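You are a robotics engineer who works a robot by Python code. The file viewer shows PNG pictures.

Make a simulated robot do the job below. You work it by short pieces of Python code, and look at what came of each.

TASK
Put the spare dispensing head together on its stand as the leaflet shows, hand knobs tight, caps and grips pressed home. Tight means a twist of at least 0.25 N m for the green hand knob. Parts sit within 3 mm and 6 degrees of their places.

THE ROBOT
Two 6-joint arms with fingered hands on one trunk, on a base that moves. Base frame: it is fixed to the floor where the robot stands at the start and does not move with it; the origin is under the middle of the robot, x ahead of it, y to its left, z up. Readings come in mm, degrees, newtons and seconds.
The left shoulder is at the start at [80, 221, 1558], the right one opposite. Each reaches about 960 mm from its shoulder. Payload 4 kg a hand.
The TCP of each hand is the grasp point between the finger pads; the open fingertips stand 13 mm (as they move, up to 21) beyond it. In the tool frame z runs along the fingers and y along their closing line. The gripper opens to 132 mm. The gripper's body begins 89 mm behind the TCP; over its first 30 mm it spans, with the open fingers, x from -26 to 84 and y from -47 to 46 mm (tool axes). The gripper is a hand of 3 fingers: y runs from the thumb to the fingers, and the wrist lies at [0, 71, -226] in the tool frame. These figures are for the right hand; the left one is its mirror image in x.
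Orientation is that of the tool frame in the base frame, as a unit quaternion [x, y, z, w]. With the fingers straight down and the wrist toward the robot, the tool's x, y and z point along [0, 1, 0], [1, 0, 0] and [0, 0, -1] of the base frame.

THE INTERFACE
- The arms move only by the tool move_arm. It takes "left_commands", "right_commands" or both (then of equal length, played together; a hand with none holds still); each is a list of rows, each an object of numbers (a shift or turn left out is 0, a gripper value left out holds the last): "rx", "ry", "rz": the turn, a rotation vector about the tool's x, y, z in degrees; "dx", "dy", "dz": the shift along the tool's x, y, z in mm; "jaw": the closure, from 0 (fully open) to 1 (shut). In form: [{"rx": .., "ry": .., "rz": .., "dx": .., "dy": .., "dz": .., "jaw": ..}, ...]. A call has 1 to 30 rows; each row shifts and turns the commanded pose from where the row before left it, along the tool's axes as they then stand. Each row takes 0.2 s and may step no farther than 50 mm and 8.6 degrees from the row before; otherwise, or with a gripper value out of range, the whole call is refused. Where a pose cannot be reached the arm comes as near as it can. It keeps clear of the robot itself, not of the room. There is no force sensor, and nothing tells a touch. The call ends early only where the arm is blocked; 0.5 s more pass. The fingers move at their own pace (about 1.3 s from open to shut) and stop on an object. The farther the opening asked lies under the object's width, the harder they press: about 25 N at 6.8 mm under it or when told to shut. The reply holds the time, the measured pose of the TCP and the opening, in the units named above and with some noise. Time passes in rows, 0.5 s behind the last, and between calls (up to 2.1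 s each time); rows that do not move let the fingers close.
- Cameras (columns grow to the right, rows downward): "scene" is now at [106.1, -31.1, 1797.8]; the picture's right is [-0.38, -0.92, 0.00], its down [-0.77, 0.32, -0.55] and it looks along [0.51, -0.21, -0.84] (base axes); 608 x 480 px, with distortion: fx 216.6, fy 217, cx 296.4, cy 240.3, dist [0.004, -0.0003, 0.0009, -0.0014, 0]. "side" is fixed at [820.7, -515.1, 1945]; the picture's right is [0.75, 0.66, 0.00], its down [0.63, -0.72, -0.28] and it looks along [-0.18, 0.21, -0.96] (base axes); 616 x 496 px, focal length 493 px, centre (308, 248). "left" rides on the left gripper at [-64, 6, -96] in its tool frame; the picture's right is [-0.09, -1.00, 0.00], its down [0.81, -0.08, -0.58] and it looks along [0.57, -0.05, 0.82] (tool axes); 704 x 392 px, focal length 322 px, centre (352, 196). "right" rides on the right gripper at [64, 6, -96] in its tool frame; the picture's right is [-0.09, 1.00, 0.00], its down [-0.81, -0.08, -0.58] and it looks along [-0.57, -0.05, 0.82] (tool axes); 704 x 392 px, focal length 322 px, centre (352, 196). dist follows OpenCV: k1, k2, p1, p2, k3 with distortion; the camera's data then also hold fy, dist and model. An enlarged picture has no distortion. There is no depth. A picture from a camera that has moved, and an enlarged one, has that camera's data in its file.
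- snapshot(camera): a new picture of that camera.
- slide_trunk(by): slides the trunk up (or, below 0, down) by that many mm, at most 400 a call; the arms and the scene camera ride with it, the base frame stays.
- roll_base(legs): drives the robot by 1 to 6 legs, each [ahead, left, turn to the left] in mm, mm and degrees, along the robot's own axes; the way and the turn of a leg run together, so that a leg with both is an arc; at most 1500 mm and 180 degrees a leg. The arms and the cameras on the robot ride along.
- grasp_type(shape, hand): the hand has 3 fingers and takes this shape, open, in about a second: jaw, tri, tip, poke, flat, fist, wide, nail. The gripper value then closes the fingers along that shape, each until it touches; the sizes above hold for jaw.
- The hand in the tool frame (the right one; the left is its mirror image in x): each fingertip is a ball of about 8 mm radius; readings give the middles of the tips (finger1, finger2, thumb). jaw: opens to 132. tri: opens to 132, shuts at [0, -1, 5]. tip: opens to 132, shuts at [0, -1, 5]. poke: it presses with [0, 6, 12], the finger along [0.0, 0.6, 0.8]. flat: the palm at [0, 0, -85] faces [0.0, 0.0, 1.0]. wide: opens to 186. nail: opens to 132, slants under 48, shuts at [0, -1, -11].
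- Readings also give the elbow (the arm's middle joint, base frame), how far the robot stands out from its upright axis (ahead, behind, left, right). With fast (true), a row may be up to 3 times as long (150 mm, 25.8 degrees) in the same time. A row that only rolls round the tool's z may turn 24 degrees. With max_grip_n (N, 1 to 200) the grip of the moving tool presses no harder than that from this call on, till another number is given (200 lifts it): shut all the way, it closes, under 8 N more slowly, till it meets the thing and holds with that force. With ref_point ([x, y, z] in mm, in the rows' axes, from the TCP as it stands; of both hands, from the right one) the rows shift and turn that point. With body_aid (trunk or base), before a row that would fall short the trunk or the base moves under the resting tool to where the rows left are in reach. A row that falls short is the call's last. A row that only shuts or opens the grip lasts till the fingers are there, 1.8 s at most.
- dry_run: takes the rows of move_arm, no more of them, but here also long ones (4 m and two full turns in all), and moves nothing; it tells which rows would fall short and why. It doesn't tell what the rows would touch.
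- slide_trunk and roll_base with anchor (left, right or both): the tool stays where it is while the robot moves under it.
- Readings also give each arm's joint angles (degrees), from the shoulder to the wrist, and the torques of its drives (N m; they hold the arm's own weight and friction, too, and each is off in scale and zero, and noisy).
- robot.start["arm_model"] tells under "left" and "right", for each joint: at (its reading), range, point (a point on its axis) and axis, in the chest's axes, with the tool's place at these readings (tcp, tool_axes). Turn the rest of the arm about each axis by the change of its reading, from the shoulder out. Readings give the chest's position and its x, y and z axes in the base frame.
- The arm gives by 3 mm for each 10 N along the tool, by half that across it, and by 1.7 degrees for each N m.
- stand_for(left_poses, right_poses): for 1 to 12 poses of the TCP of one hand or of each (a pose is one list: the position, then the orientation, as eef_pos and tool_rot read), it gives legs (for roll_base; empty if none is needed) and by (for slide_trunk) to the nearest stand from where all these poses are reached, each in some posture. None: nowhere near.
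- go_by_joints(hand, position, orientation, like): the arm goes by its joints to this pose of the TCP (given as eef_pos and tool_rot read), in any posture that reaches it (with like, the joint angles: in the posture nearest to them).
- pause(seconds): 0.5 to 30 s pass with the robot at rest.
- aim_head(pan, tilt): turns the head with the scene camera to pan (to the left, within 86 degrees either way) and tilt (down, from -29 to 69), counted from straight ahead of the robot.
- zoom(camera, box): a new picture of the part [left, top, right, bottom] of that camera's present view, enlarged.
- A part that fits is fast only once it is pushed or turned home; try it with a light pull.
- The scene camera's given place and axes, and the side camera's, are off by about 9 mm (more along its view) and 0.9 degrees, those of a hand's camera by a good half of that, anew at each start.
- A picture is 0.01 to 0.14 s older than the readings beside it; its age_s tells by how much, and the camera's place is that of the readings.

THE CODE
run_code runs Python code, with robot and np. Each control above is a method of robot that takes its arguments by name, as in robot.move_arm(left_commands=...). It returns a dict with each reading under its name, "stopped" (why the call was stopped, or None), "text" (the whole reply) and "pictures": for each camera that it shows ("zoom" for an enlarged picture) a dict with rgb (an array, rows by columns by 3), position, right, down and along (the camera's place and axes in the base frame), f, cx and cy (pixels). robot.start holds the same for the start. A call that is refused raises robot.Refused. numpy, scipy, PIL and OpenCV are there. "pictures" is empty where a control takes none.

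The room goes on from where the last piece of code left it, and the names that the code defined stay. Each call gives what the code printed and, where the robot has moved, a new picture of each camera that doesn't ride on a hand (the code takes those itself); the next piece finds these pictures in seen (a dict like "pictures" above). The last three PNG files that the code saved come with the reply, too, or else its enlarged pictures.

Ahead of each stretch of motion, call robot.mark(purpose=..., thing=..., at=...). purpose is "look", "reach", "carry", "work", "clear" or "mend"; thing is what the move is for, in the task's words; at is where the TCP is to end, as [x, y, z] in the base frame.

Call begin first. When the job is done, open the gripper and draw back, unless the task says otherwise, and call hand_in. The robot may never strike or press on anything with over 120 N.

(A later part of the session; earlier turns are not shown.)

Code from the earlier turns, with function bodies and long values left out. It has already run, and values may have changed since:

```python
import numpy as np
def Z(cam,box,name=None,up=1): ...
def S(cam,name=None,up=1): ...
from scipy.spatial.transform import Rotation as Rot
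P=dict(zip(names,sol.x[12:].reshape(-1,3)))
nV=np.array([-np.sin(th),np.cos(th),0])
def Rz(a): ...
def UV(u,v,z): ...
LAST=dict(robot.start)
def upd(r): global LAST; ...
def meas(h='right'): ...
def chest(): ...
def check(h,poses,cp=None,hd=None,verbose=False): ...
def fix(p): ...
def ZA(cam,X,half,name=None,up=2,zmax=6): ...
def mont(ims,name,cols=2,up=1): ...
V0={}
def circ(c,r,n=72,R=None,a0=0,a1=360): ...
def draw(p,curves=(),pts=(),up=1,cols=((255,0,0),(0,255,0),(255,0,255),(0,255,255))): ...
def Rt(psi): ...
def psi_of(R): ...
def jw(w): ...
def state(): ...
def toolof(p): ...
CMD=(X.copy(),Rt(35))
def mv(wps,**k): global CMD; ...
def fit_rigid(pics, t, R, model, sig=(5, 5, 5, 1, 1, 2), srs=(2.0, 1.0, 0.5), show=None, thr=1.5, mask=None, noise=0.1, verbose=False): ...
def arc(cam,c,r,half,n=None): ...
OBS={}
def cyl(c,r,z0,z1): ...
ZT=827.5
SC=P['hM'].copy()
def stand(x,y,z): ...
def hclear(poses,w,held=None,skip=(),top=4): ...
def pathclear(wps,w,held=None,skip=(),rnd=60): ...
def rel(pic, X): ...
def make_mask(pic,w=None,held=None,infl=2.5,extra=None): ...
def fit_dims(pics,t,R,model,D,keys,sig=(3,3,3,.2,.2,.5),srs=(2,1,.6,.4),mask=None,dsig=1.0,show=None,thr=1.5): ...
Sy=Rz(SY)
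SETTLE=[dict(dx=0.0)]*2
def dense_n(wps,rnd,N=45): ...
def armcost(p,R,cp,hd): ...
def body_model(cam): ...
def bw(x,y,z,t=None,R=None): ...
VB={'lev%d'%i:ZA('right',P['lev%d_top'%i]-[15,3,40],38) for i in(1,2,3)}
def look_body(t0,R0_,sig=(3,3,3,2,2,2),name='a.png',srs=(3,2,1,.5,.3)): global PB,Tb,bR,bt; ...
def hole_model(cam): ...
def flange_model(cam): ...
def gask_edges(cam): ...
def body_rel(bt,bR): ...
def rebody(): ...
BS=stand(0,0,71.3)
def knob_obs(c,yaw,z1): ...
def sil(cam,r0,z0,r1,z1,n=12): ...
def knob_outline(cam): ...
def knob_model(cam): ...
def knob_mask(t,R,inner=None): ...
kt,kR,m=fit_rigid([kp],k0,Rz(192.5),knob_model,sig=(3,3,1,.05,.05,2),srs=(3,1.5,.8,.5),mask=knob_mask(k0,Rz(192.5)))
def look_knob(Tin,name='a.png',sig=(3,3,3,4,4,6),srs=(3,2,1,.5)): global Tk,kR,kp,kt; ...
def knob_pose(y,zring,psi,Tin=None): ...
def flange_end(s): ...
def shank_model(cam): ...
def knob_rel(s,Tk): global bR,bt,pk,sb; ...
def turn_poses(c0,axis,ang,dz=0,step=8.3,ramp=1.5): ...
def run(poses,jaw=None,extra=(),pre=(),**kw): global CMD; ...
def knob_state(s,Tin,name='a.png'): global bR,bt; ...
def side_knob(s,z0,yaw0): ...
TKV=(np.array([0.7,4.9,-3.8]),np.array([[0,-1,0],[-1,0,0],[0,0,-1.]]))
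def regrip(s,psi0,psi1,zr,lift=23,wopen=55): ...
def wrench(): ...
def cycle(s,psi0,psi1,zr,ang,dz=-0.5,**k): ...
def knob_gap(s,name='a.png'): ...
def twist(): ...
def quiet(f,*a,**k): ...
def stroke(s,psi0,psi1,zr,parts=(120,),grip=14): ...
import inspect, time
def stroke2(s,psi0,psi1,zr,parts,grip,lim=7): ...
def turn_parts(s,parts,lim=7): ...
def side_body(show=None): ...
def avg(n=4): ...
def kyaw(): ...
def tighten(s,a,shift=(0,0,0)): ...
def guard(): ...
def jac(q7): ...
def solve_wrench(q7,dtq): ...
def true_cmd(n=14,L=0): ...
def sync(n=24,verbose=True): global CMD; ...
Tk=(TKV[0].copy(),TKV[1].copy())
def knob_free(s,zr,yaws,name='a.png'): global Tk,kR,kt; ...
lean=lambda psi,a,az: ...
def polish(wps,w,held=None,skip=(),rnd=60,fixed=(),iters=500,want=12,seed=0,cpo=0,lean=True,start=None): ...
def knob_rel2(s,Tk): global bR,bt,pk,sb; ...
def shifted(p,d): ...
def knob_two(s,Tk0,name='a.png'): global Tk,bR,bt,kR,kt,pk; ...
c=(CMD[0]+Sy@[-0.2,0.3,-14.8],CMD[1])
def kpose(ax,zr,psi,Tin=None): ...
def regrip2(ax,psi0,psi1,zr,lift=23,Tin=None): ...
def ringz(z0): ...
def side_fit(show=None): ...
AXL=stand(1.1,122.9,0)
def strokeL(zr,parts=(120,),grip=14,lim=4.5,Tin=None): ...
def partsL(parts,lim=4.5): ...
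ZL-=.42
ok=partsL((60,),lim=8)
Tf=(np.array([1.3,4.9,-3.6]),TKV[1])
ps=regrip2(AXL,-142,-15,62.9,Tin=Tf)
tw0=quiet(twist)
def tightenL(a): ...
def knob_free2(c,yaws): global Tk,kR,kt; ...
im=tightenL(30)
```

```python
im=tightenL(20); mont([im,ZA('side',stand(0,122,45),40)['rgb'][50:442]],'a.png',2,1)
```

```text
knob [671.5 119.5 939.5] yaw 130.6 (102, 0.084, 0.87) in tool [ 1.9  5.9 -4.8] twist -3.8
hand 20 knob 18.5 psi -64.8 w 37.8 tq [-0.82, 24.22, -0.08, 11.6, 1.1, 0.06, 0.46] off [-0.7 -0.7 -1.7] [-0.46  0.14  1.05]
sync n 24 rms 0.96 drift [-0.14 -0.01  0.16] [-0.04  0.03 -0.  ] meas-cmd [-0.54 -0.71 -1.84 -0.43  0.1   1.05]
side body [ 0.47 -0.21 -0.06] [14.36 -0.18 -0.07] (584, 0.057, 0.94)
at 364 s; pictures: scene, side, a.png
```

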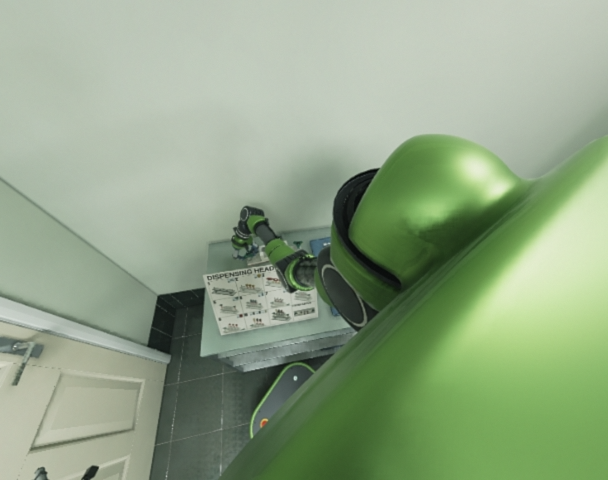

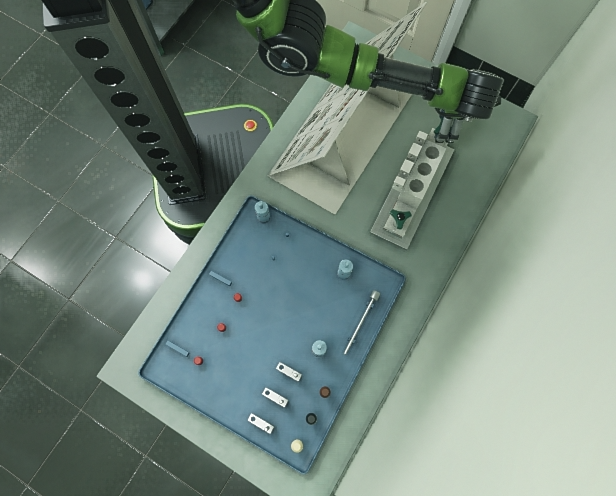

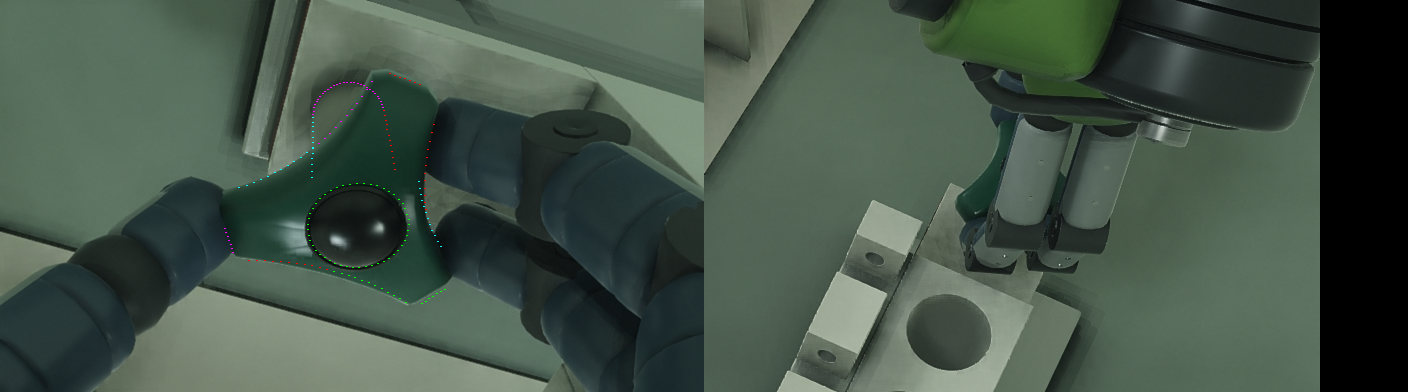

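```python
tqL=np.array(LAST['right_joint torques']); qL=np.array(LAST['right_joint angles']); mL=meas()
a=Z('scene',[205,270,320,340],'a.png',2)
mont([V0[k] for k in ('pis3','pis3b','pis3c','lev1')],'b.png',2,1)
print({k:(v['rgb'].shape,v['position'].round(0)) for k,v in V0.items()},{k:(v['rgb'].shape,v['position'].round(0)) for k,v in VB.items()})
```

```text
{'noz1': ((392, 704, 3), array([ 586., -309., 1083.])), 'noz2': ((392, 704, 3), array([ 586., -309., 1083.])), 'noz3': ((392, 704, 3), array([ 586., -309., 1083.])), 'body_b1': ((392, 704, 3), array([ 586., -309., 1083.])), 'body_b2': ((392, 704, 3), array([ 586., -309., 1083.])), 'body_b3': ((392, 704, 3), array([ 586., -309., 1083.])), 'body_h1': ((392, 704, 3), array([ 586., -309., 1083.])), 'gask_b3': ((392, 704, 3), array([ 586., -309., 1083.])), 'gask_h2': ((392, 704, 3), array([ 586., -309., 1083.])), 'cap1': ((392, 704, 3), array([ 586., -309., 1083.])), 'pis3': ((392, 704, 3), array([ 586., -309., 1083.])), 'lev': ((392, 704, 3), array([ 586., -309., 1083.])), 'pin': ((392, 704, 3), array([ 586., -309., 1083.])), 'lug': ((392, 704, 3), array([ 586., -309., 1083.])), 'pis3b': ((392, 704, 3), array([ 586., -309., 1083.])), 'pis3c': ((392, 704, 3), array([ 586., -309., 1083.])), 'black': ((392, 704, 3), array([ 586., -309., 1083.])), 'lev1': ((392, 704, 3), array([ 586., -309., 1083.]))} {'lev1': ((392, 704, 3), array([ 609., -480., 1055.])), 'lev2': ((392, 704, 3), array([ 609., -480., 1055.])), 'lev3': ((392, 704, 3), array([ 609., -480., 1055.])), 'pis3': ((392, 704, 3), array([ 609., -480., 1055.])), 'pinh': ((392, 704, 3), array([ 609., -480., 1055.])), 'pin': ((392, 704, 3), array([ 609., -480., 1055.])), 'brown': ((392, 704, 3), array([ 609., -480., 1055.])), 'black': ((392, 704, 3), array([ 609., -480.,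 1055.])), 'cream': ((392, 704, 3), array([ 609., -480., 1055.]))}
at 364 s; pictures: a.png, b.png
```

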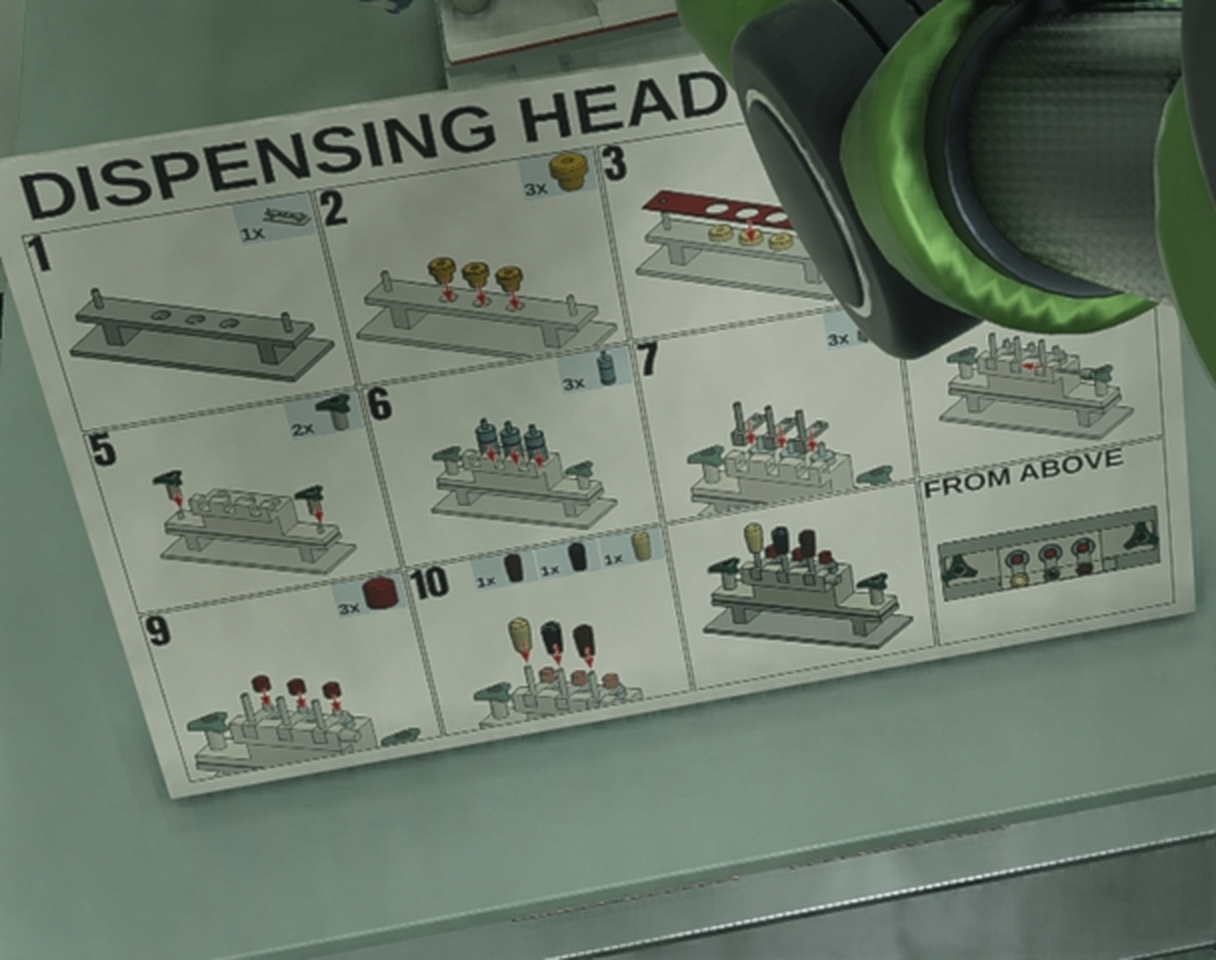

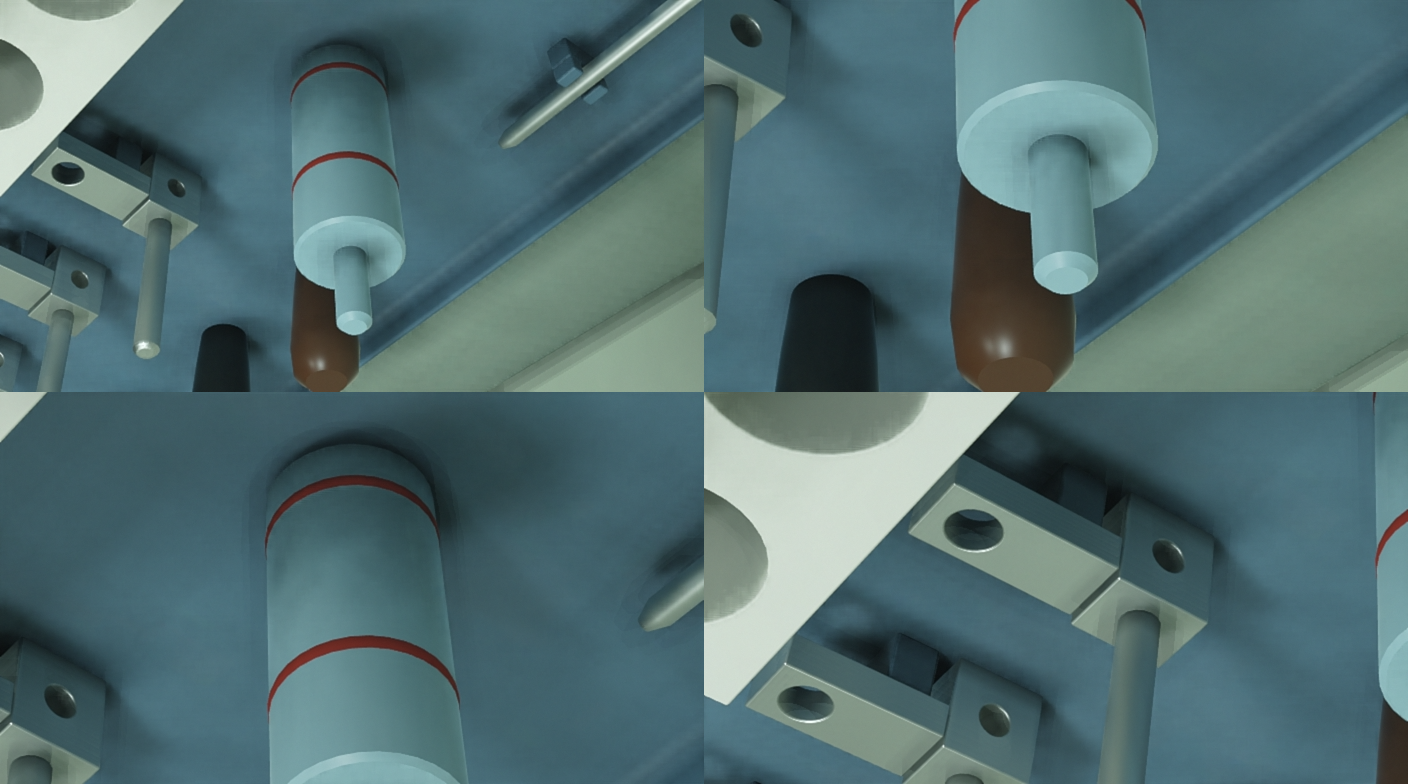

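```python
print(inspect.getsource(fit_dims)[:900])
PD=dict(r=14.3,H=65.,ct=1.2,rs=4.5,Hs=90.5,cs=1.7,z1=10.,z2=42.,rw=1.0)
def pis_model(cam):
    g=PD; r=g['r']; C=[circ((0,0,g['Hs']),g['rs']-g['cs'],24),arc(cam,(0,0,g['Hs']-g['cs']),g['rs'],85,16),arc(cam,(0,0,g['H']-g['ct']),r,85),arc(cam,(0,0,g['H']),r-g['ct'],85),arc(cam,(0,0,g['H']),g['rs'],80,14)]
    for z in (g['z1'],g['z2']):
        C+=[arc(cam,(0,0,z-g['rw']),r+.05,65),arc(cam,(0,0,z+g['rw']),r+.05,65)]
    C+=sil(cam,r,g['z1']+3,r,g['z2']-3,14)+sil(cam,r,g['z2']+3,r,g['H']-3,10)+sil(cam,g['rs'],g['H']+2,g['rs'],g['Hs']-3,12)
    return C
pics=[V0['pis3b'],V0['pis3c'],VB['pis3']]
for p_ in pics: p_.setdefault('cam','right')
c=np.r_[P['pis3'][:2],ZT]
mont([draw(p_,[c+C for C in pis_model(fix(p_)['position']-c)]) for p_ in pics]+[VB['lev1']],'a.png',2,1)
```

```text
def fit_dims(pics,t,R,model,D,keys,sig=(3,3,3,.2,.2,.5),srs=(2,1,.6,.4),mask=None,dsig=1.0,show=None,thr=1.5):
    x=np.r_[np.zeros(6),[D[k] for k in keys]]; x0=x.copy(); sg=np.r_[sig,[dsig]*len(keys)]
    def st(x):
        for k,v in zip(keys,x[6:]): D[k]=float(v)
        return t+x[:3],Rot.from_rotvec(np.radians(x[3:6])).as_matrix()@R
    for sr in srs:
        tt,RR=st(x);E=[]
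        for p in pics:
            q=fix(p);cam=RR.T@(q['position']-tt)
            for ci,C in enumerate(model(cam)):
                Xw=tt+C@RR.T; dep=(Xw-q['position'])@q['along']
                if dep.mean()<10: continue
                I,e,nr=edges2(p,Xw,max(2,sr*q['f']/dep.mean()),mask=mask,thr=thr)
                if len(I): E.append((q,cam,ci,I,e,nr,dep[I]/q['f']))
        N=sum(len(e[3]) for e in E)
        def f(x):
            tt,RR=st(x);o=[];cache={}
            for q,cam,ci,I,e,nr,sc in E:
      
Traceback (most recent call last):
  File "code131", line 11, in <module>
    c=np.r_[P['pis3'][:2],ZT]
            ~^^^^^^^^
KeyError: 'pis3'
at 364 s; pictures: none, as the robot has not moved
```

```python
print({k:np.round(v,1).tolist() for k,v in P.items()}); print({k:[(o[0],np.round(o[1],1).tolist()) for o in v][:1] for k,v in OBS.items()})
PI={k:np.r_[OBS[k][0][1],ZT] for k in ('pis1','pis2','pis3')}; c=PI['pis3']
mont([draw(p_,[c+C for C in pis_model(fix(p_)['position']-c)]) for p_ in pics]+[VB['lev1']],'a.png',2,1)
```

```text
{'bBL': [336.7, 209.0, 826.6], 'bBR': [406.6, -202.7, 826.4], 'bTL': [484.1, 230.8, 1086.5], 'bTR': [556.0, -178.7, 1085.2], 'black': [855.7, -554.3, 872.4], 'body_b1': [663.8, -428.2, 895.7], 'body_b2': [673.3, -471.0, 895.7], 'body_b3': [682.8, -513.9, 895.8], 'body_h1': [647.2, -352.3, 837.8], 'brown': [842.5, -496.0, 872.3], 'cLfar': [685.8, 141.2, 875.4], 'cLnear': [640.3, 128.9, 875.6], 'cRfar': [753.7, -129.8, 875.5], 'cRnear': [708.0, -141.9, 875.3], 'cap1': [562.3, -470.5, 840.3], 'cap2': [581.7, -542.7, 840.2], 'cap3': [593.5, -627.7, 840.2], 'cream': [868.5, -612.2, 872.9], 'gask_b1': [492.8, -413.9, 836.9], 'gask_b2': [502.1, -457.2, 840.4], 'gask_b3': [511.3, -499.6, 844.6], 'gask_h1': [475.6, -338.8, 830.5], 'gask_h2':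 [528.6, -575.1, 850.7], 'hL': [687.7, 41.8, 875.8], 'hM': [698.4, -0.7, 875.8], 'hR': [709.1, -43.2, 875.8], 'knob1': [546.5, -286.3, 877.0], 'knob2': [560.3, -349.8, 877.0], 'lev1_top': [774.9, -511.3, 893.3], 'lev2_hole': [751.2, -577.1, 845.0], 'lev2_top': [787.3, -569.0, 893.7], 'lev3_hole': [764.6, -635.5, 845.1], 'lev3_top': [799.5, -626.6, 893.5], 'noz1': [625.6, -304.9, 853.9], 'noz2': [742.0, -315.3, 853.9], 'noz3': [549.1, -696.4, 853.9], 'pin_head': [790.8, -263.7, 838.1], 'pin_tip': [822.8, -407.0, 836.6], 'pis1_top': [475.1, -289.4, 918.0], 'pis2_top': [703.7, -268.0, 918.1], 'pis3_top': [774.8, -437.9, 917.5], 'studL': [667.2, 117.2, 905.5], 'studR': [726.3, -118.7, 905.3], 'tabFL': [261.1, 278.4, 823.3], 'tabFR': [450.0, -796.5, 824.5], 'tray1': [414.2, -272.7, 833.5], 'tray2': [813.5, -183.8, 832.8], 'tray3': [915.2, -644.0, 833.3], 'tray4': [515.7, -733.3, 833.0]}
{'pis1': [('c', [475.1, -289.4])], 'cap1': [('c', [562.3, -470.5])], 'lev1': [('c', [774.9, -511.3])], 'pis2': [('c', [703.7, -268.0])], 'cap2': [('c', [581.7, -542.7])], 'lev2': [('c', [787.3, -569.0])], 'pis3': [('c', [774.8, -437.9])], 'cap3': [('c', [593.5, -627.7])], 'lev3': [('c', [799.5, -626.6])], 'brown': [('c', [842.5, -496.0])], 'black': [('c', [855.7, -554.3])], 'cream': [('c', [868.5, -612.2])], 'pin': [('b', [806.8, -335.4, 837.3])], 'tray': [('b', [665.0, -458.0, 0.0])], 'stand': [('b', [698.4, -0.7, 875.8])], 'bar': [('b', [503.1, -457.4, 0.0])], 'body': [('b', [698.4, -0.7, 947.1])], 'knobR': [('c', [728.3, -119.0])]}
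at 364 s; pictures: a.png
```

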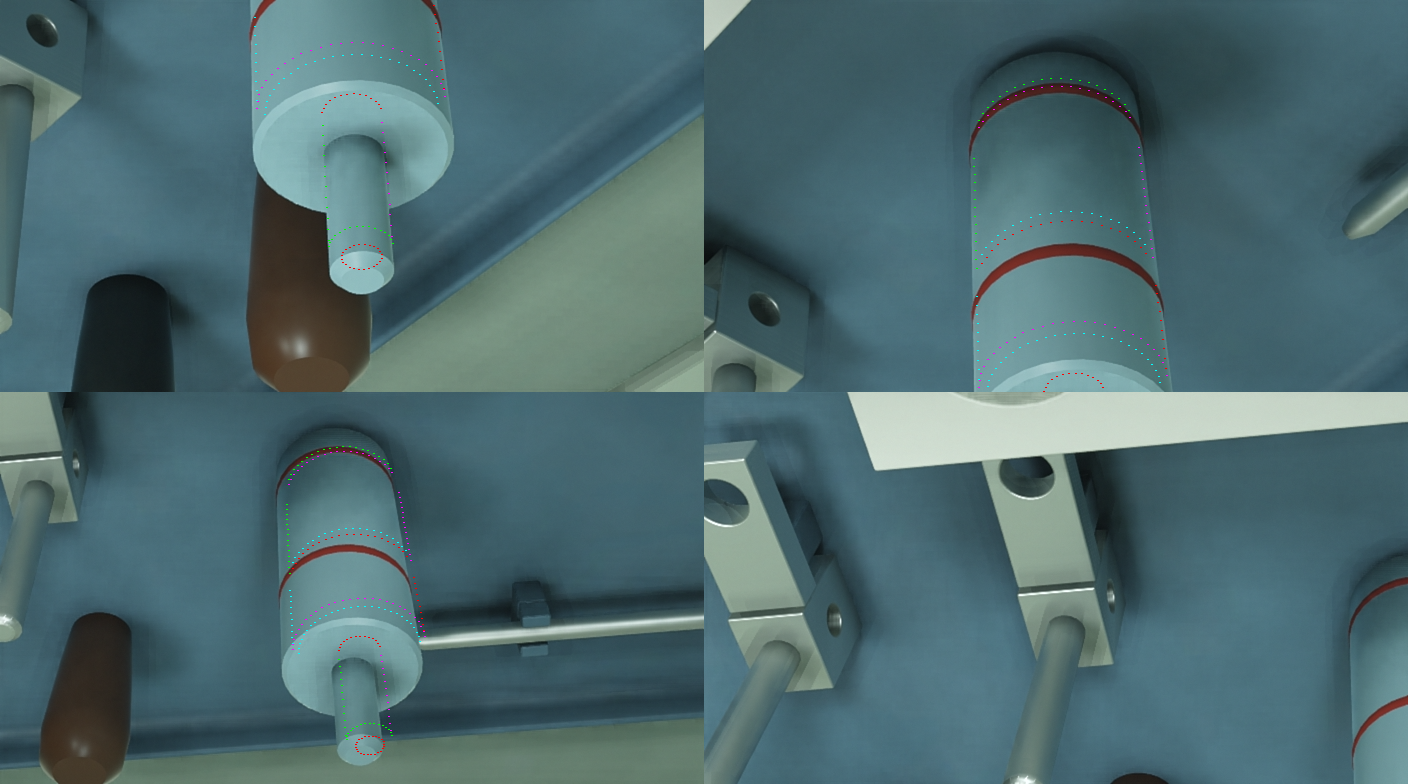

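```python
PD.update(r=14.9,H=71.,ct=1.2,rs=4.5,Hs=93,cs=1.7,z1=11.3,z2=48.5,rw=1.0); sh=[]
ks=['r','H','ct','rs','Hs','cs','z1','z2','rw']
t_,R_,m=fit_dims(pics[:2],c+[0,0,0],np.eye(3),pis_model,PD,ks,sig=(1,1,.01,.05,.05,.01),srs=(1.2,.8,.5,.3),dsig=2,show=sh); print(t_,m); PD1=dict(PD)
t2,R_,m=fit_rigid(pics[2:],c+[0,-1.6,0],np.eye(3),pis_model,sig=(2,2,2,.05,.05,.01),srs=(2,1,.5)); print(t2,m)
t2,R_,m=fit_dims(pics[2:],t2,np.eye(3),pis_model,PD,ks,sig=(1,1,.01,.05,.05,.01),srs=(.8,.5,.3),dsig=2,show=sh); print(t2,m)
a=ZA('side',PI['pis2']+[0,0,45],40); t3,R_,m=fit_rigid([a],PI['pis2'],np.eye(3),pis_model,sig=(2,2,.5,.05,.05,.01),srs=(3,2,1),show=sh); print(t3,m)
mont(sh[:3]+[sh[3][50:442]],'a.png',2,1)
```

```text
{'r': 14.93, 'H': 71.45, 'ct': 0.0, 'rs': 4.5, 'Hs': 94.31, 'cs': 1.5, 'z1': 10.8, 'z2': 48.45, 'rw': 0.0}
[ 775.00672695 -438.03031958  827.5000301 ] (303, 0.023, 1.0)
[ 775.73762869 -439.51797029  825.577355  ] (247, 0.02, 0.98)
{'r': 14.92, 'H': 71.42, 'ct': -0.0, 'rs': 4.49, 'Hs': 94.31, 'cs': 1.51, 'z1': 10.79, 'z2': 48.45, 'rw': 0.0}
[ 775.73342559 -439.52026757  825.57735412] (247, 0.019, 0.98)
[ 705.76030141 -268.31892089  827.35350189] (256, 0.106, 0.77)
at 364 s; pictures: a.png
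```

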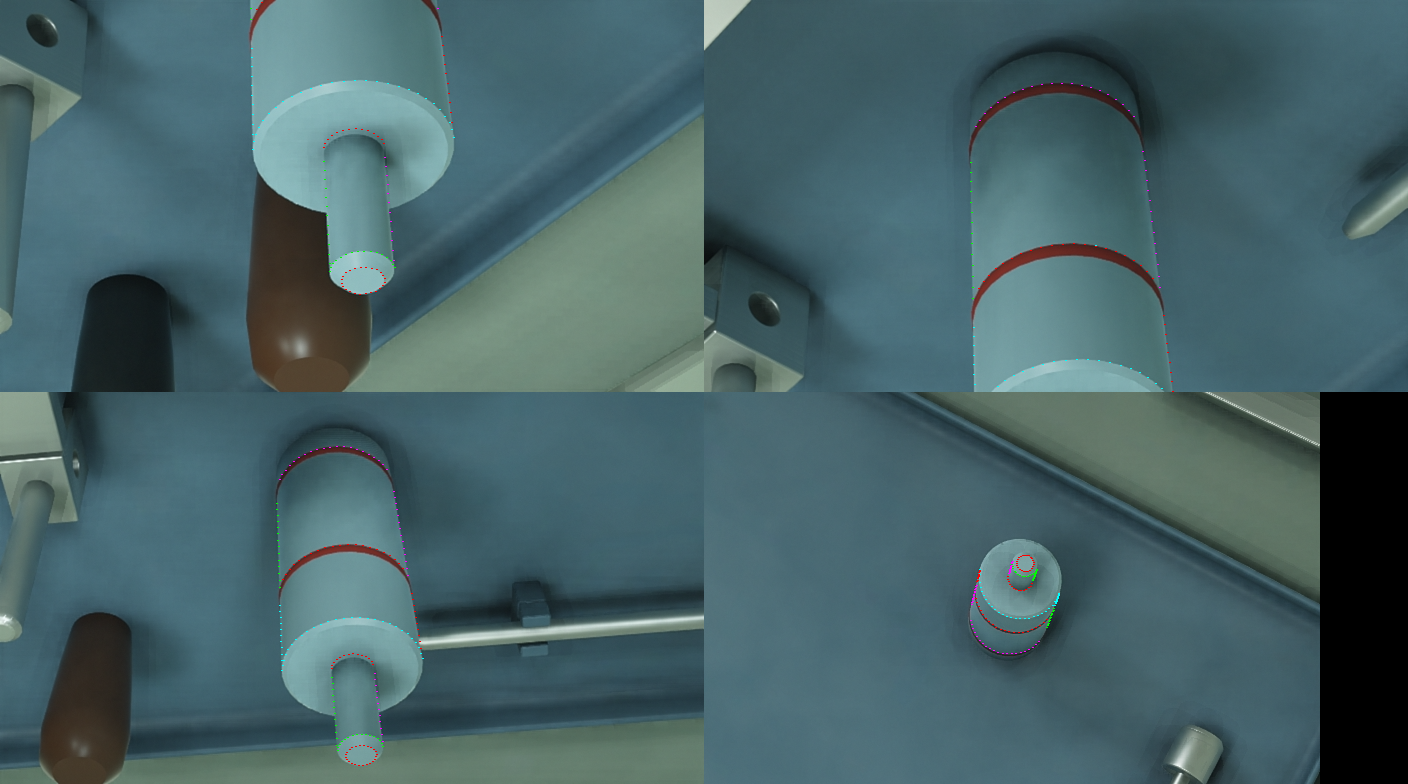

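```python
PD.update(r=14.93,H=72.45,ct=1.0,rs=4.5,Hs=94.3,cs=1.5,z1=10.8,z2=48.45,rw=0)
cp0,hd0=chest()
def ranges(X,cp,hd,zs=(0,),step=5):
    ok=[]
    for psi in range(-200,201,step):
        R=Rt(psi); good=True
        for z in zs:
            c,q=armcost(np.asarray(X)+[0,0,z],R,cp,hd)
            if c>0 or q is None: good=False;break
        ok.append(good)
    ps=np.arange(-200,201,step); out=[];s=None
    for p_,o in zip(ps,ok):
        if o and s is None: s=p_
        if not o and s is not None: out.append((int(s),int(p_-step))); s=None
    if s is not None: out.append((int(s),200))
    return out
body_=lambda x,y,z:BS+Sy@np.array([x,y,z],float)
T_={'pis1':(np.r_[PI['pis1'][:2],914],(0,60)),'pis2':(np.r_[PI['pis2'][:2],914],(0,60)),'pis3':(np.r_[PI['pis3'][:2],914],(0,60)),
'boreL':(body_(0,44,27),(0,85)),'boreR':(body_(0,-44,27),(0,85)),'lev1':(np.r_[P['lev1_top'][:2],880],(0,60)),'lev3':(np.r_[P['lev3_top'][:2],880],(0,60)),
'postL':(body_(-36,44,55),(0,45)),'postR':(body_(-36,-44,55),(0,45)),'pin':(UV(735,-440,842),(0,40)),'pinS':(body_(-36,-180,16),(0,20)),'pinE':(body_(-36,-85,16),(0,)),
'cap1':(np.r_[P['cap1'][:2],842],(0,50)),'cap3':(np.r_[P['cap3'][:2],842],(0,50)),'brown':(np.r_[P['brown'][:2],868],(0,60)),'cream':(np.r_[P['cream'][:2],868],(0,60)),'gripL':(body_(-36,44,72),(0,50))}
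for dv,cz in ((0,1560),(-200,1500),(-200,1450),(-240,1450)):
    cp=np.r_[(cp0+dv*nV)[:2],cz]; print('dv',dv,'chest',cz)
    for k,(X,zs) in T_.items():
        if dv==0 and not(k.startswith('pis') or k.startswith('bore')): continue
        print('   ',k,ranges(X,cp,hd0,zs,10))
```

```text
dv 0 chest 1560
    pis1 [(-200, -110), (60, 140), (160, 200)]
    pis2 [(-180, -90), (50, 150), (180, 200)]
    pis3 [(-200, -130), (70, 130), (160, 200)]
    boreL [(-200, -170), (-150, -70), (110, 190)]
    boreR [(-200, -180), (-160, -80), (100, 180), (200, 200)]
dv -200 chest 1500
    pis1 [(-200, -170), (-150, -80), (120, 190)]
    pis2 [(-200, -190), (-160, -80), (100, 170), (200, 200)]
    pis3 [(-180, -100), (70, 150), (180, 200)]
    boreL [(-200, -160), (-130, -40), (120, 200)]
    boreR [(-200, -170), (-130, -60), (120, 190)]
    lev1 [(-190, -90), (50, 140), (170, 200)]
    lev3 [(-200, -110), (40, 130), (160, 200)]
    postL [(-200, -160), (-130, -40), (120, 200)]
    postR [(-200, -160), (-130, -60), (120, 200)]
    pin [(-200, -190), (-170, -70), (70, 170), (190, 200)]
    pinS [(-200, -180), (-150, -70), (100, 180)]
    pinE [(-200, -170), (-140, -50), (100, 190)]
    cap1 [(-190, -100), (60, 150), (170, 200)]
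    cap3 [(-200, -120), (30, 120), (150, 200)]
    brown [(-190, -100), (70, 150), (170, 200)]
    cream [(-200, -160), (100, 140), (160, 200)]
    gripL [(-200, -160), (-120, -50), (130, 200)]
dv -200 chest 1450
    pis1 [(-200, -190), (-130, -90), (130, 170)]
    pis2 [(-200, -190), (-160, -90), (110, 170), (200, 200)]
    pis3 [(-180, -110), (80, 150), (180, 200)]
    boreL [(-200, -160), (-50, -50), (130, 200)]
    boreR [(-100, -100)]
    lev1 [(-190, -110), (60, 140), (170, 200)]
    lev3 [(-200, -110), (40, 130), (160, 200)]
    postL [(-200, -160), (-120, -100), (-50, -50), (130, 200)]
    postR [(-200, -160), (-130, -70), (130, 200)]
    pin [(-200, -190), (-170, -60), (60, 170), (190, 200)]
    pinS [(-200, -180), (-150, -80), (140, 180)]
    pinE [(-140, -60)]
    cap1 [(-190, -110), (70, 150), (170, 200)]
    cap3 [(-200, -130), (40, 120), (150, 200)]
    brown [(-180, -90), (70, 150), (180, 200)]
    cream [(-200, -130), (70, 140), (160, 200)]
    gripL [(-200, -160), (-120, -90), (-70, -60), (140, 200)]
dv -240 chest 1450
    pis1 [(-200, -160), (-140, -80), (140, 200)]
    pis2 [(-200, -180), (-150, -80), (110, 180)]
    pis3 [(-200, -200), (-170, -100), (80, 160), (190, 200)]
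    boreL [(-200, -160), (-70, -40), (120, 200)]
    boreR [(-200, -180), (-130, -60), (130, 180)]
    lev1 [(-180, -100), (70, 150), (180, 200)]
    lev3 [(-190, -110), (50, 140), (170, 200)]
    postL [(-200, -150), (-120, -50), (130, 200)]
    postR [(-200, -160), (-130, -60), (130, 200)]
    pin [(-200, -190), (-160, -60), (70, 170), (200, 200)]
    pinS [(-200, -170), (-140, -70), (120, 190)]
    pinE [(-190, -160), (-130, -50), (170, 200)]
    cap1 [(-180, -100), (70, 150), (180, 200)]
    cap3 [(-200, -130), (50, 130), (150, 200)]
    brown [(-180, -90), (70, 150), (180, 200)]
    cream [(-190, -110), (70, 140), (170, 200)]
    gripL [(-200, -150), (-120, -50), (140, 200)]
at 364 s; pictures: none, as the robot has not moved
```

```python
robot.mark(purpose='clear',thing='left green hand knob',at=[float(x) for x in CMD[0]+[0,0,60]])
upd(robot.move_arm(right_commands=[dict(jaw=jw(50))])); sync()
m1=meas(); print('spring back',np.degrees(Rot.from_matrix(m1[1]@mL[1].T).as_rotvec()).round(2),'twist wrench',solve_wrench(qL,tqL-np.array(LAST['right_joint torques'])))
im=knob_free2(AXL+[0,0,62.5],(131,))
OBS['knobL']=knob_obs(AXL,kyaw(),SC[2]+64); OBS['knobR']=knob_obs(stand(0,-122,0),-58,SC[2]+64)
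PI['pis2'][:2]=[704.8,-268.2]
for k in PI: OBS[k]=[cyl(PI[k],15,ZT,ZT+72),cyl(PI[k],4.5,ZT,ZT+94)]
hov=(PI['pis2']+[0,0,125],Rt(-135))
wps=[(CMD[0]+Sy@[0,4,70],CMD[1]),(UV(690,-130,1010),Rt(-100)),(UV(660,-320,985),Rt(-128)),hov]
wps=polish(wps,50,iters=200,want=14,rnd=45,fixed=(0,)); print(pathclear(wps,50,rnd=45)); mv(wps,dry=True,rnd=45)
```

```text
sync n 24 rms 0.95 drift [-0.01  0.03 -0.13] [-0.01 -0.04 -0.06] meas-cmd [ 0.57 -0.54 -0.21 -0.05  0.14  0.17]
spring back [ 0.36 -0.01 -0.94] twist wrench (array([-1.23, -2.32, -6.38, -0.04, -0.  ,  0.48]), array([0.98, 1.07, 2.32, 0.14, 0.15, 0.13]))
knob [670.3 120.  938.8] yaw 130.3 (114, 0.081, 0.8) in tool [ 1.8  5.8 -4.6] twist -4.3
polish viol 50.7 [([676.0, 9.0, 1005.0], -65, 0), ([684.0, -132.0, 1008.0], -108, 0), ([658.0, -313.0, 967.0], -130, 0), ([648.0, -386.0, 952.0], -135, 0)]
[('knobL', -1.3), ('body', 3.0), ('knobR', 22.3), ('pis2', 23.3)]
rows 16 {'D': 665, 'm': 20, 'b': 50, 'w': 88, 'dq': 9, 'q6': -95}
every row is in reach
at 366 s; pictures: scene, side, 1834_zoom.png
```

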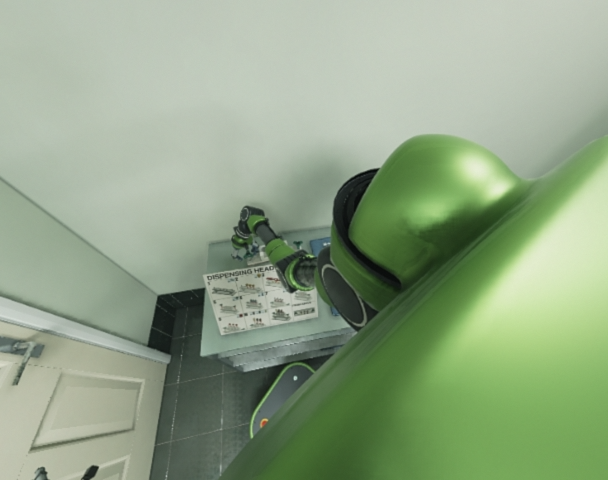

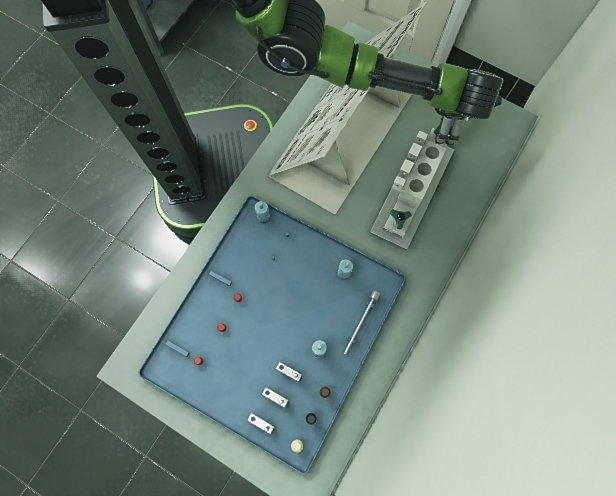

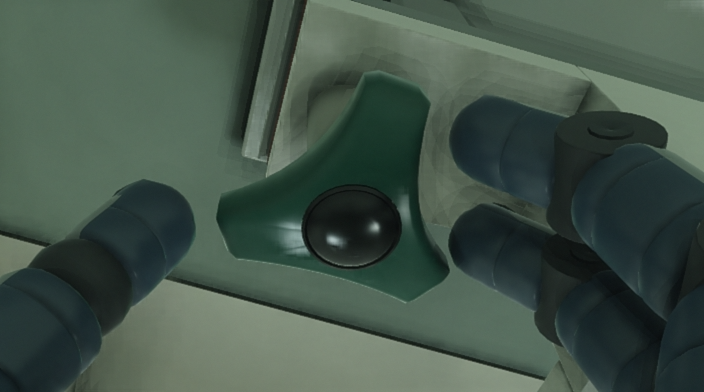

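```python
robot.mark(purpose='reach',thing='first blue piston',at=[float(x) for x in PI['pis2']+[0,0,88]])
mv(wps,rnd=45,jaw=lambda i,n: jw(50) if i<5 else jw(50+ (i-4)*6))
upd(robot.grasp_type(shape='tri',hand='right')); state(); sync()
def pis_model(cam):
    g=PD; r=g['r']; C=[circ((0,0,g['Hs']),g['rs']-g['cs'],24),arc(cam,(0,0,g['Hs']-g['cs']),g['rs'],85,16),arc(cam,(0,0,g['H']-g['ct']),r,85),arc(cam,(0,0,g['H']),g['rs'],80,14)]
    for z in (g['z1'],g['z2']): C+=[arc(cam,(0,0,z),r+.05,60)]
    a=np.degrees(np.arctan2(cam[1],cam[0])); C+=[circ((0,0,g['H']),r-g['ct'],30,None,a+115,a+245)]
    C+=sil(cam,r,g['z1']+3,r,g['z2']-3,14)+sil(cam,r,g['z2']+3,r,g['H']-3,10)+sil(cam,g['rs'],g['H']+2,g['rs'],g['Hs']-3,12)
    return C
pp=[ZA('right',PI['pis2']+[0,0,80],22),ZA('right',PI['pis2']+[0,0,35],28)]; sh=[]
t_,R_,m=fit_rigid(pp,PI['pis2'],np.eye(3),pis_model,sig=(3,3,2,.05,.05,.01),srs=(3,2,1,.5),show=sh,thr=1); print(t_,m)
mont(sh+[S('right'),ZA('side',stand(0,122,45),40)['rgb'][50:442]],'a.png',2,1)
```

```text
rows 16 {'D': 665, 'm': 20, 'b': 50, 'w': 88, 'dq': 9, 'q6': -95}
t 369.3 tcp [ 704.3 -269.7  951.4] uv [ 646.9 -387.7  951.4] psi -134.89 zaxis [-0.0012 -0.0038 -1.    ] w 117.1 tips [[12.1, 66.9, 4.8], [-12.4, 65.6, 4.5], [0.4, -66.8, 4.5]] 
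 q [67.4, 8.4, 0.0, 85.2, 37.8, -80.6, 107.2] tq [-0.17, 15.0, -0.11, 10.35, 0.18, 0.27, 0.02] chest z 1559.3
 off [-0.5 -1.5 -1.1] [-0.22  0.07  0.11]
t 370.2 tcp [ 704.6 -270.2  951.4] uv [ 647.1 -388.2  951.4] psi -134.89 zaxis [-0.0018 -0.0057 -1.    ] w 131.9 tips [[11.6, 74.1, 4.6], [-12.3, 74.8, 4.8], [0.3, -74.6, 3.8]] 
 q [67.4, 8.5, 0.0, 85.2, 37.7, -80.6, 107.2] tq [0.12, 15.56, -0.08, 10.08, 0.24, 0.23, 0.0] chest z 1559.3
sync n 24 rms 0.96 drift [ 0.14 -0.03  0.5 ] [-0.08 -0.01  0.09] meas-cmd [-0.34 -1.97 -1.6  -0.25  0.11  0.02]
[ 704.99279486 -265.32636533  819.61382008] (142, 0.143, 0.66)
at 370 s; pictures: scene, side, a.png
```

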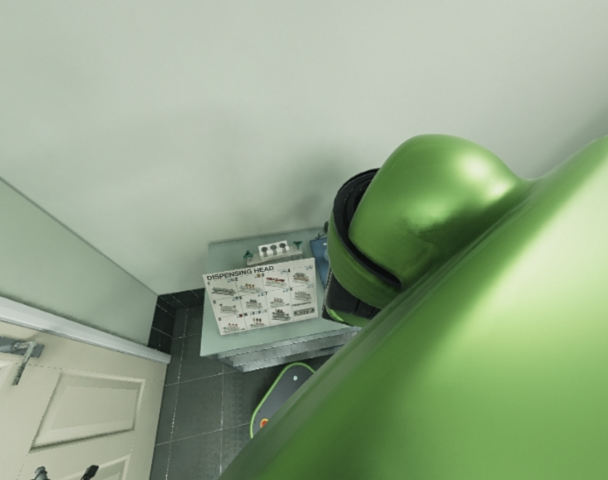

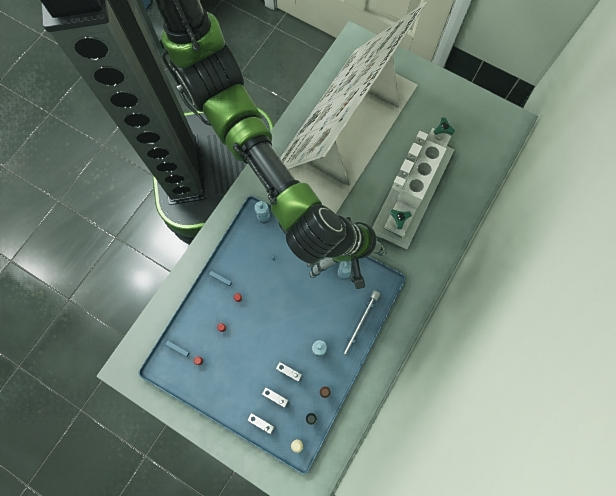

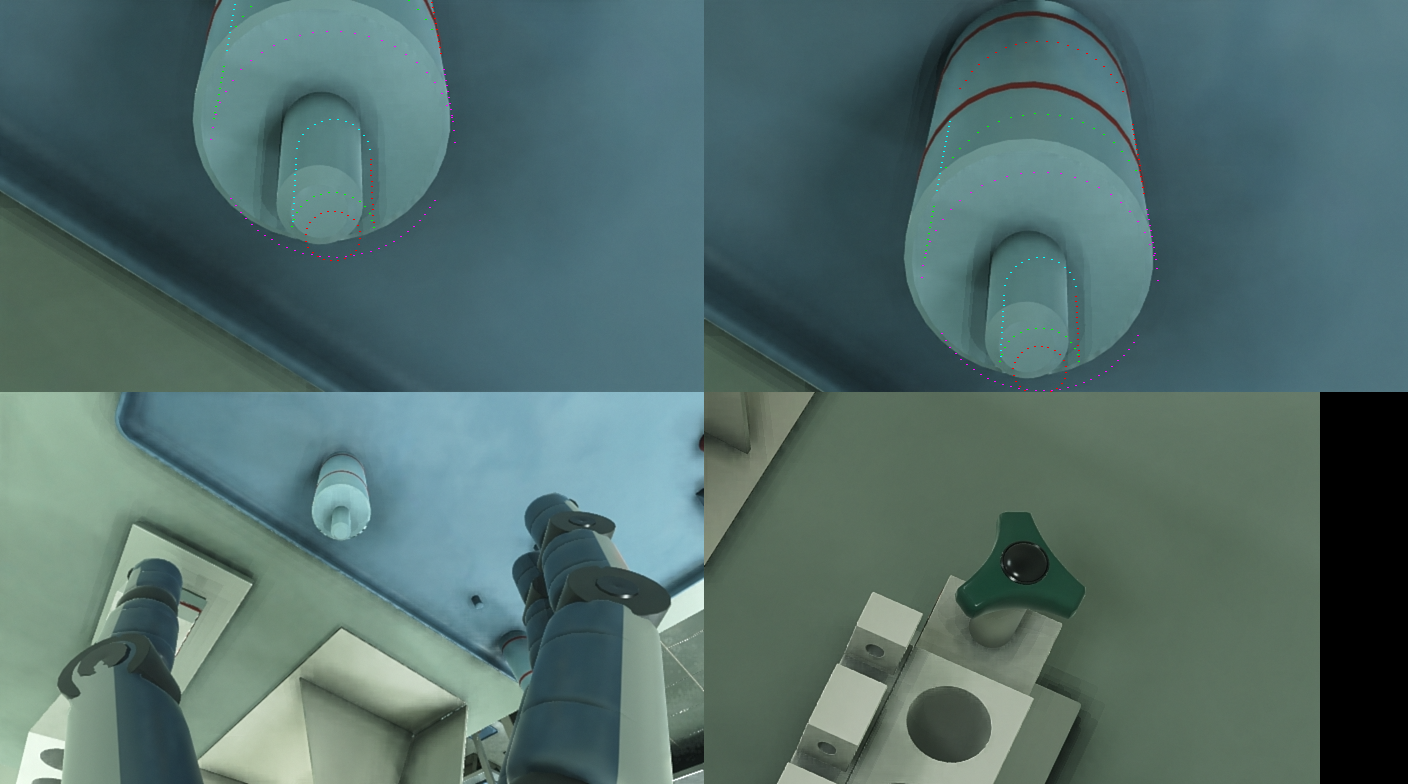

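```python
def multi(pics,t,R,model,sig,srs=(2.5,1.5,.8,.4),offs=None,mask=None,thr=1.0,show=None,rots=(np.eye(3),)):
    best=None
    offs=[(0,0,0),(2.5,0,0),(-2.5,0,0),(0,2.5,0),(0,-2.5,0)] if offs is None else offs
    for o in offs:
        for M in rots:
            a,b,m=fit_rigid(pics,t+np.array(o),M@R,model,sig=sig,srs=srs,mask=mask,thr=thr)
            sc=m[0]*m[2]/(1+5*m[1])
            if best is None or sc>best[0]: best=(sc,a,b,m)
    _,a,b,m=best
    if show is not None:
        for p in pics: show.append(draw(p,[a+C@b.T for C in model(b.T@(fix(p)['position']-a))]))
    return a,b,m
sh=[]; t_,R_,m=multi(pp,PI['pis2']+[2,-2,0],np.eye(3),pis_model,(3,3,.5,.05,.05,.01),show=sh); print(t_,m)
t_,R_,m=fit_rigid(pp,t_,R_,pis_model,sig=(3,3,3,.05,.05,.01),srs=(.8,.5,.3),thr=.7); print(t_,m)
PDb=dict(PD); sh=[]; t2,R_,m=fit_dims(pp,t_,np.eye(3),pis_model,PD,['H','ct','rs','Hs','cs','z1','z2'],sig=(2,2,2,.02,.02,.01),srs=(.8,.5,.3),dsig=1,show=sh,thr=.7); print(t2,m)
mont(sh,'a.png',2,1)
```

```text
[ 710.19804959 -268.34316206  826.55904001] (346, 0.035, 0.77)
[ 710.19172044 -268.34305003  826.23199236] (318, 0.02, 0.95)
{'H': 72.16, 'ct': 0.37, 'rs': 4.46, 'Hs': 94.06, 'cs': 1.49, 'z1': 11.28, 'z2': 48.58}
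[ 710.34340834 -268.46713905  826.53222939] (363, 0.025, 0.98)
at 370 s; pictures: a.png
```

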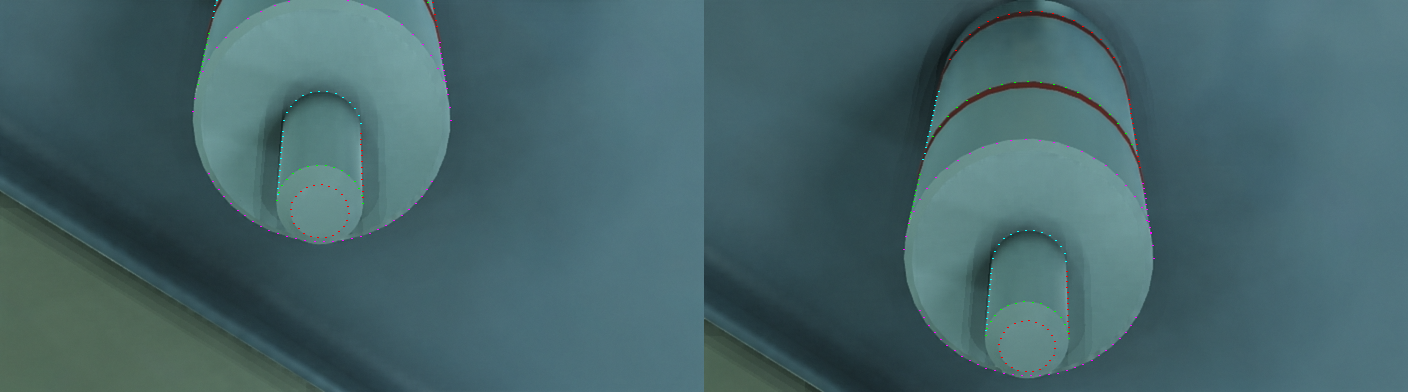

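```python
PD.update(H=72.3,ct=.7,rs=4.48,Hs=94.15,cs=1.5,z1=11.0,z2=48.5)
a=ZA('side',PI['pis2']+[0,0,45],40); sh=[]
t3,R_,m=multi([a],PI['pis2']+[2,0,0],np.eye(3),pis_model,(3,3,.3,.05,.05,.01),srs=(3,2,1),show=sh,mask=make_mask(pp[0],infl=4)); print('side',t3,m)
b=ZA('right',PI['pis1']+[0,0,45],50); c=ZA('right',np.array([546.9,-286.8,838]),25); e=ZA('right',stand(0,-140,-20),60)
mont([sh[0][50:442],draw(b,[PI['pis1']+C for C in pis_model(fix(b)['position']-PI['pis1'])]),draw(c,[circ((546.9,-286.8,827.5),4),circ((560.3,-349.8,827.5),4)]),draw(e,[BS+C@Sy.T for C in body_model(0)])],'a.png',2,1)
```

```text
side [ 705.69124104 -268.51080869  827.40834195] (145, 0.147, 0.61)
at 370 s; pictures: a.png
```

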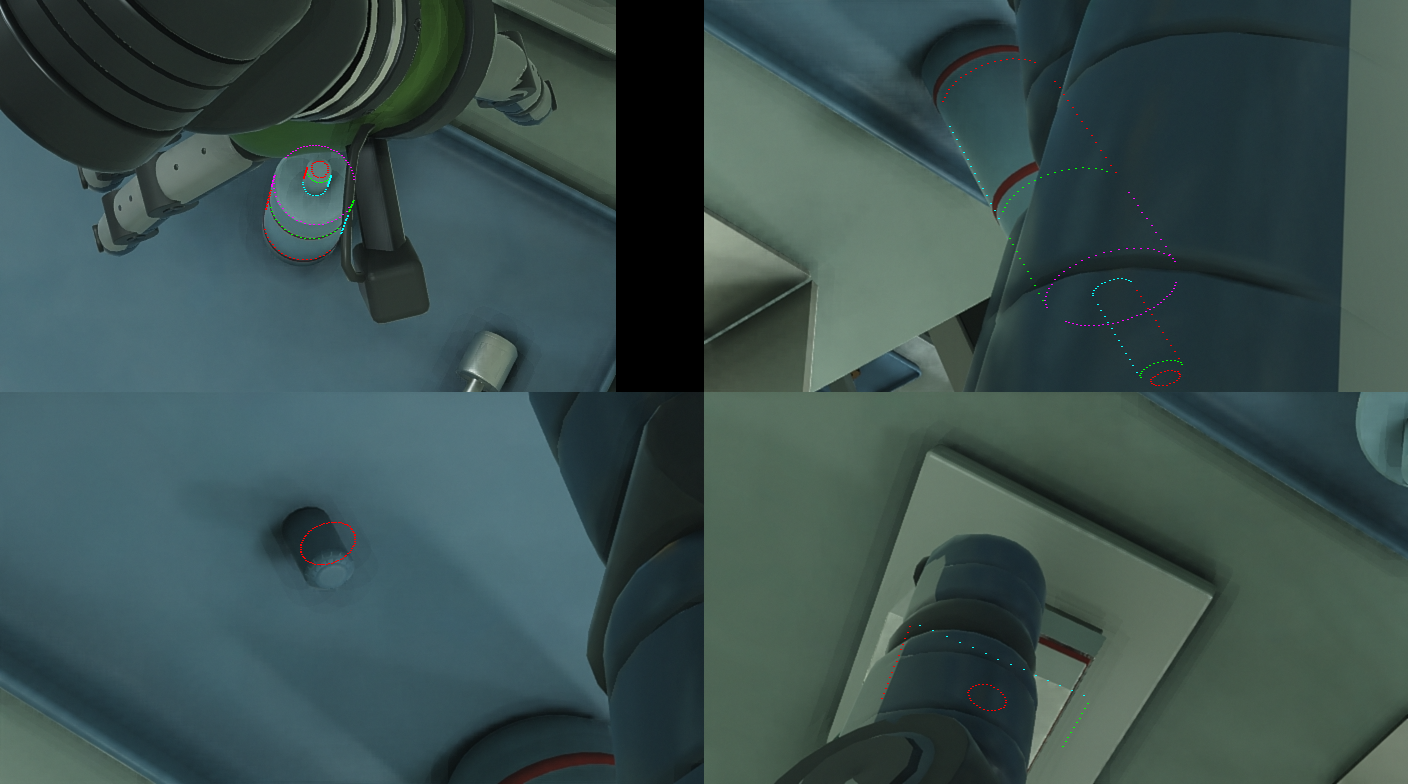

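```python
t,R=toolof(pp[0]); print('piston base in tool',(R.T@(t2-t)).round(2),'stem top',(R.T@(t2+[0,0,94.15]-t)).round(2))
Xs=rel(pp[0],t2+[0,0,72.3]); Xw=t2+[0,0,72.3]; print(Xs,Xw)
Xg=(Xs+Xw)/2; Rg_=Rt(-135); g=(Xg-Rg_@np.array([0,.5,15.]),Rg_)
mv([g],n=6,jaw=jw(26),extra=SETTLE)
def look_pis(Tin,name='a.png',sig=(3,3,2,2,2,.01),offs=((0,0,0),),srs=(2,1.2,.7,.4)):
    global pp,pt_,pR_,Tp
    p=S('right');p['cam']='right';t,R=toolof(p); t0=t+R@Tin[0];R0_=R@Tin[1]
    pp=[ZA('right',t0+R0_@[0,0,76],22),ZA('right',t0+R0_@[0,0,35],28)]; sh=[]
    pt_,pR_,m=multi(pp,t0,R0_,pis_model,sig,srs=srs,offs=offs,mask=make_mask(pp[0],infl=2),show=sh,thr=.8)
    Tp=(R.T@(pt_-t),R.T@pR_); print('piston base',pt_.round(2),'axis',pR_[:,2].round(3),m,'in tool: base',Tp[0].round(2),'face',(Tp[0]+Tp[1][:,2]*72.3).round(2))
    if name: mont(sh,name,2,1)
    return sh
Tp=(np.array([0,.5,87.3]),Rg_.T)
sh=look_pis(Tp,sig=(3,3,2,.1,.1,.01),offs=None)
```

```text
piston base in tool [  1.28  -2.82 124.12] stem top [ 1.58 -2.61 29.97]
[ 707.71840297 -266.98241827  901.17875338] [ 710.34340834 -268.46713905  898.83222939]
rows 8 {'D': 608, 'm': 35, 'b': 81, 'w': 143, 'dq': 2, 'q6': -80}
t 372.4 tcp [ 709.6 -268.3  912.4] uv [ 652.4 -387.2  912.4] psi -134.89 zaxis [-0.0018 -0.0057 -1.    ] w 24.4 tips [[11.8, 18.7, 4.3], [-12.5, 16.8, 3.8], [-0.2, -16.9, 1.6]] 
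 q [67.0, 9.6, 0.0, 77.2, 38.6, -75.0, 103.2] tq [0.22, 15.83, -0.18, 10.07, 0.24, 0.19, -0.01] chest z 1559.3
 off [ 0.3 -1.  -2.6] [-0.33  0.1   0.11]
piston base [ 710.68 -269.17  826.27] axis [0.001 0.001 1.   ] (255, 0.03, 0.94) in tool: base [-0.24  1.49 85.88] face [1.000e-02 1.650e+00 1.358e+01]
at 372 s; pictures: scene, side, a.png
```

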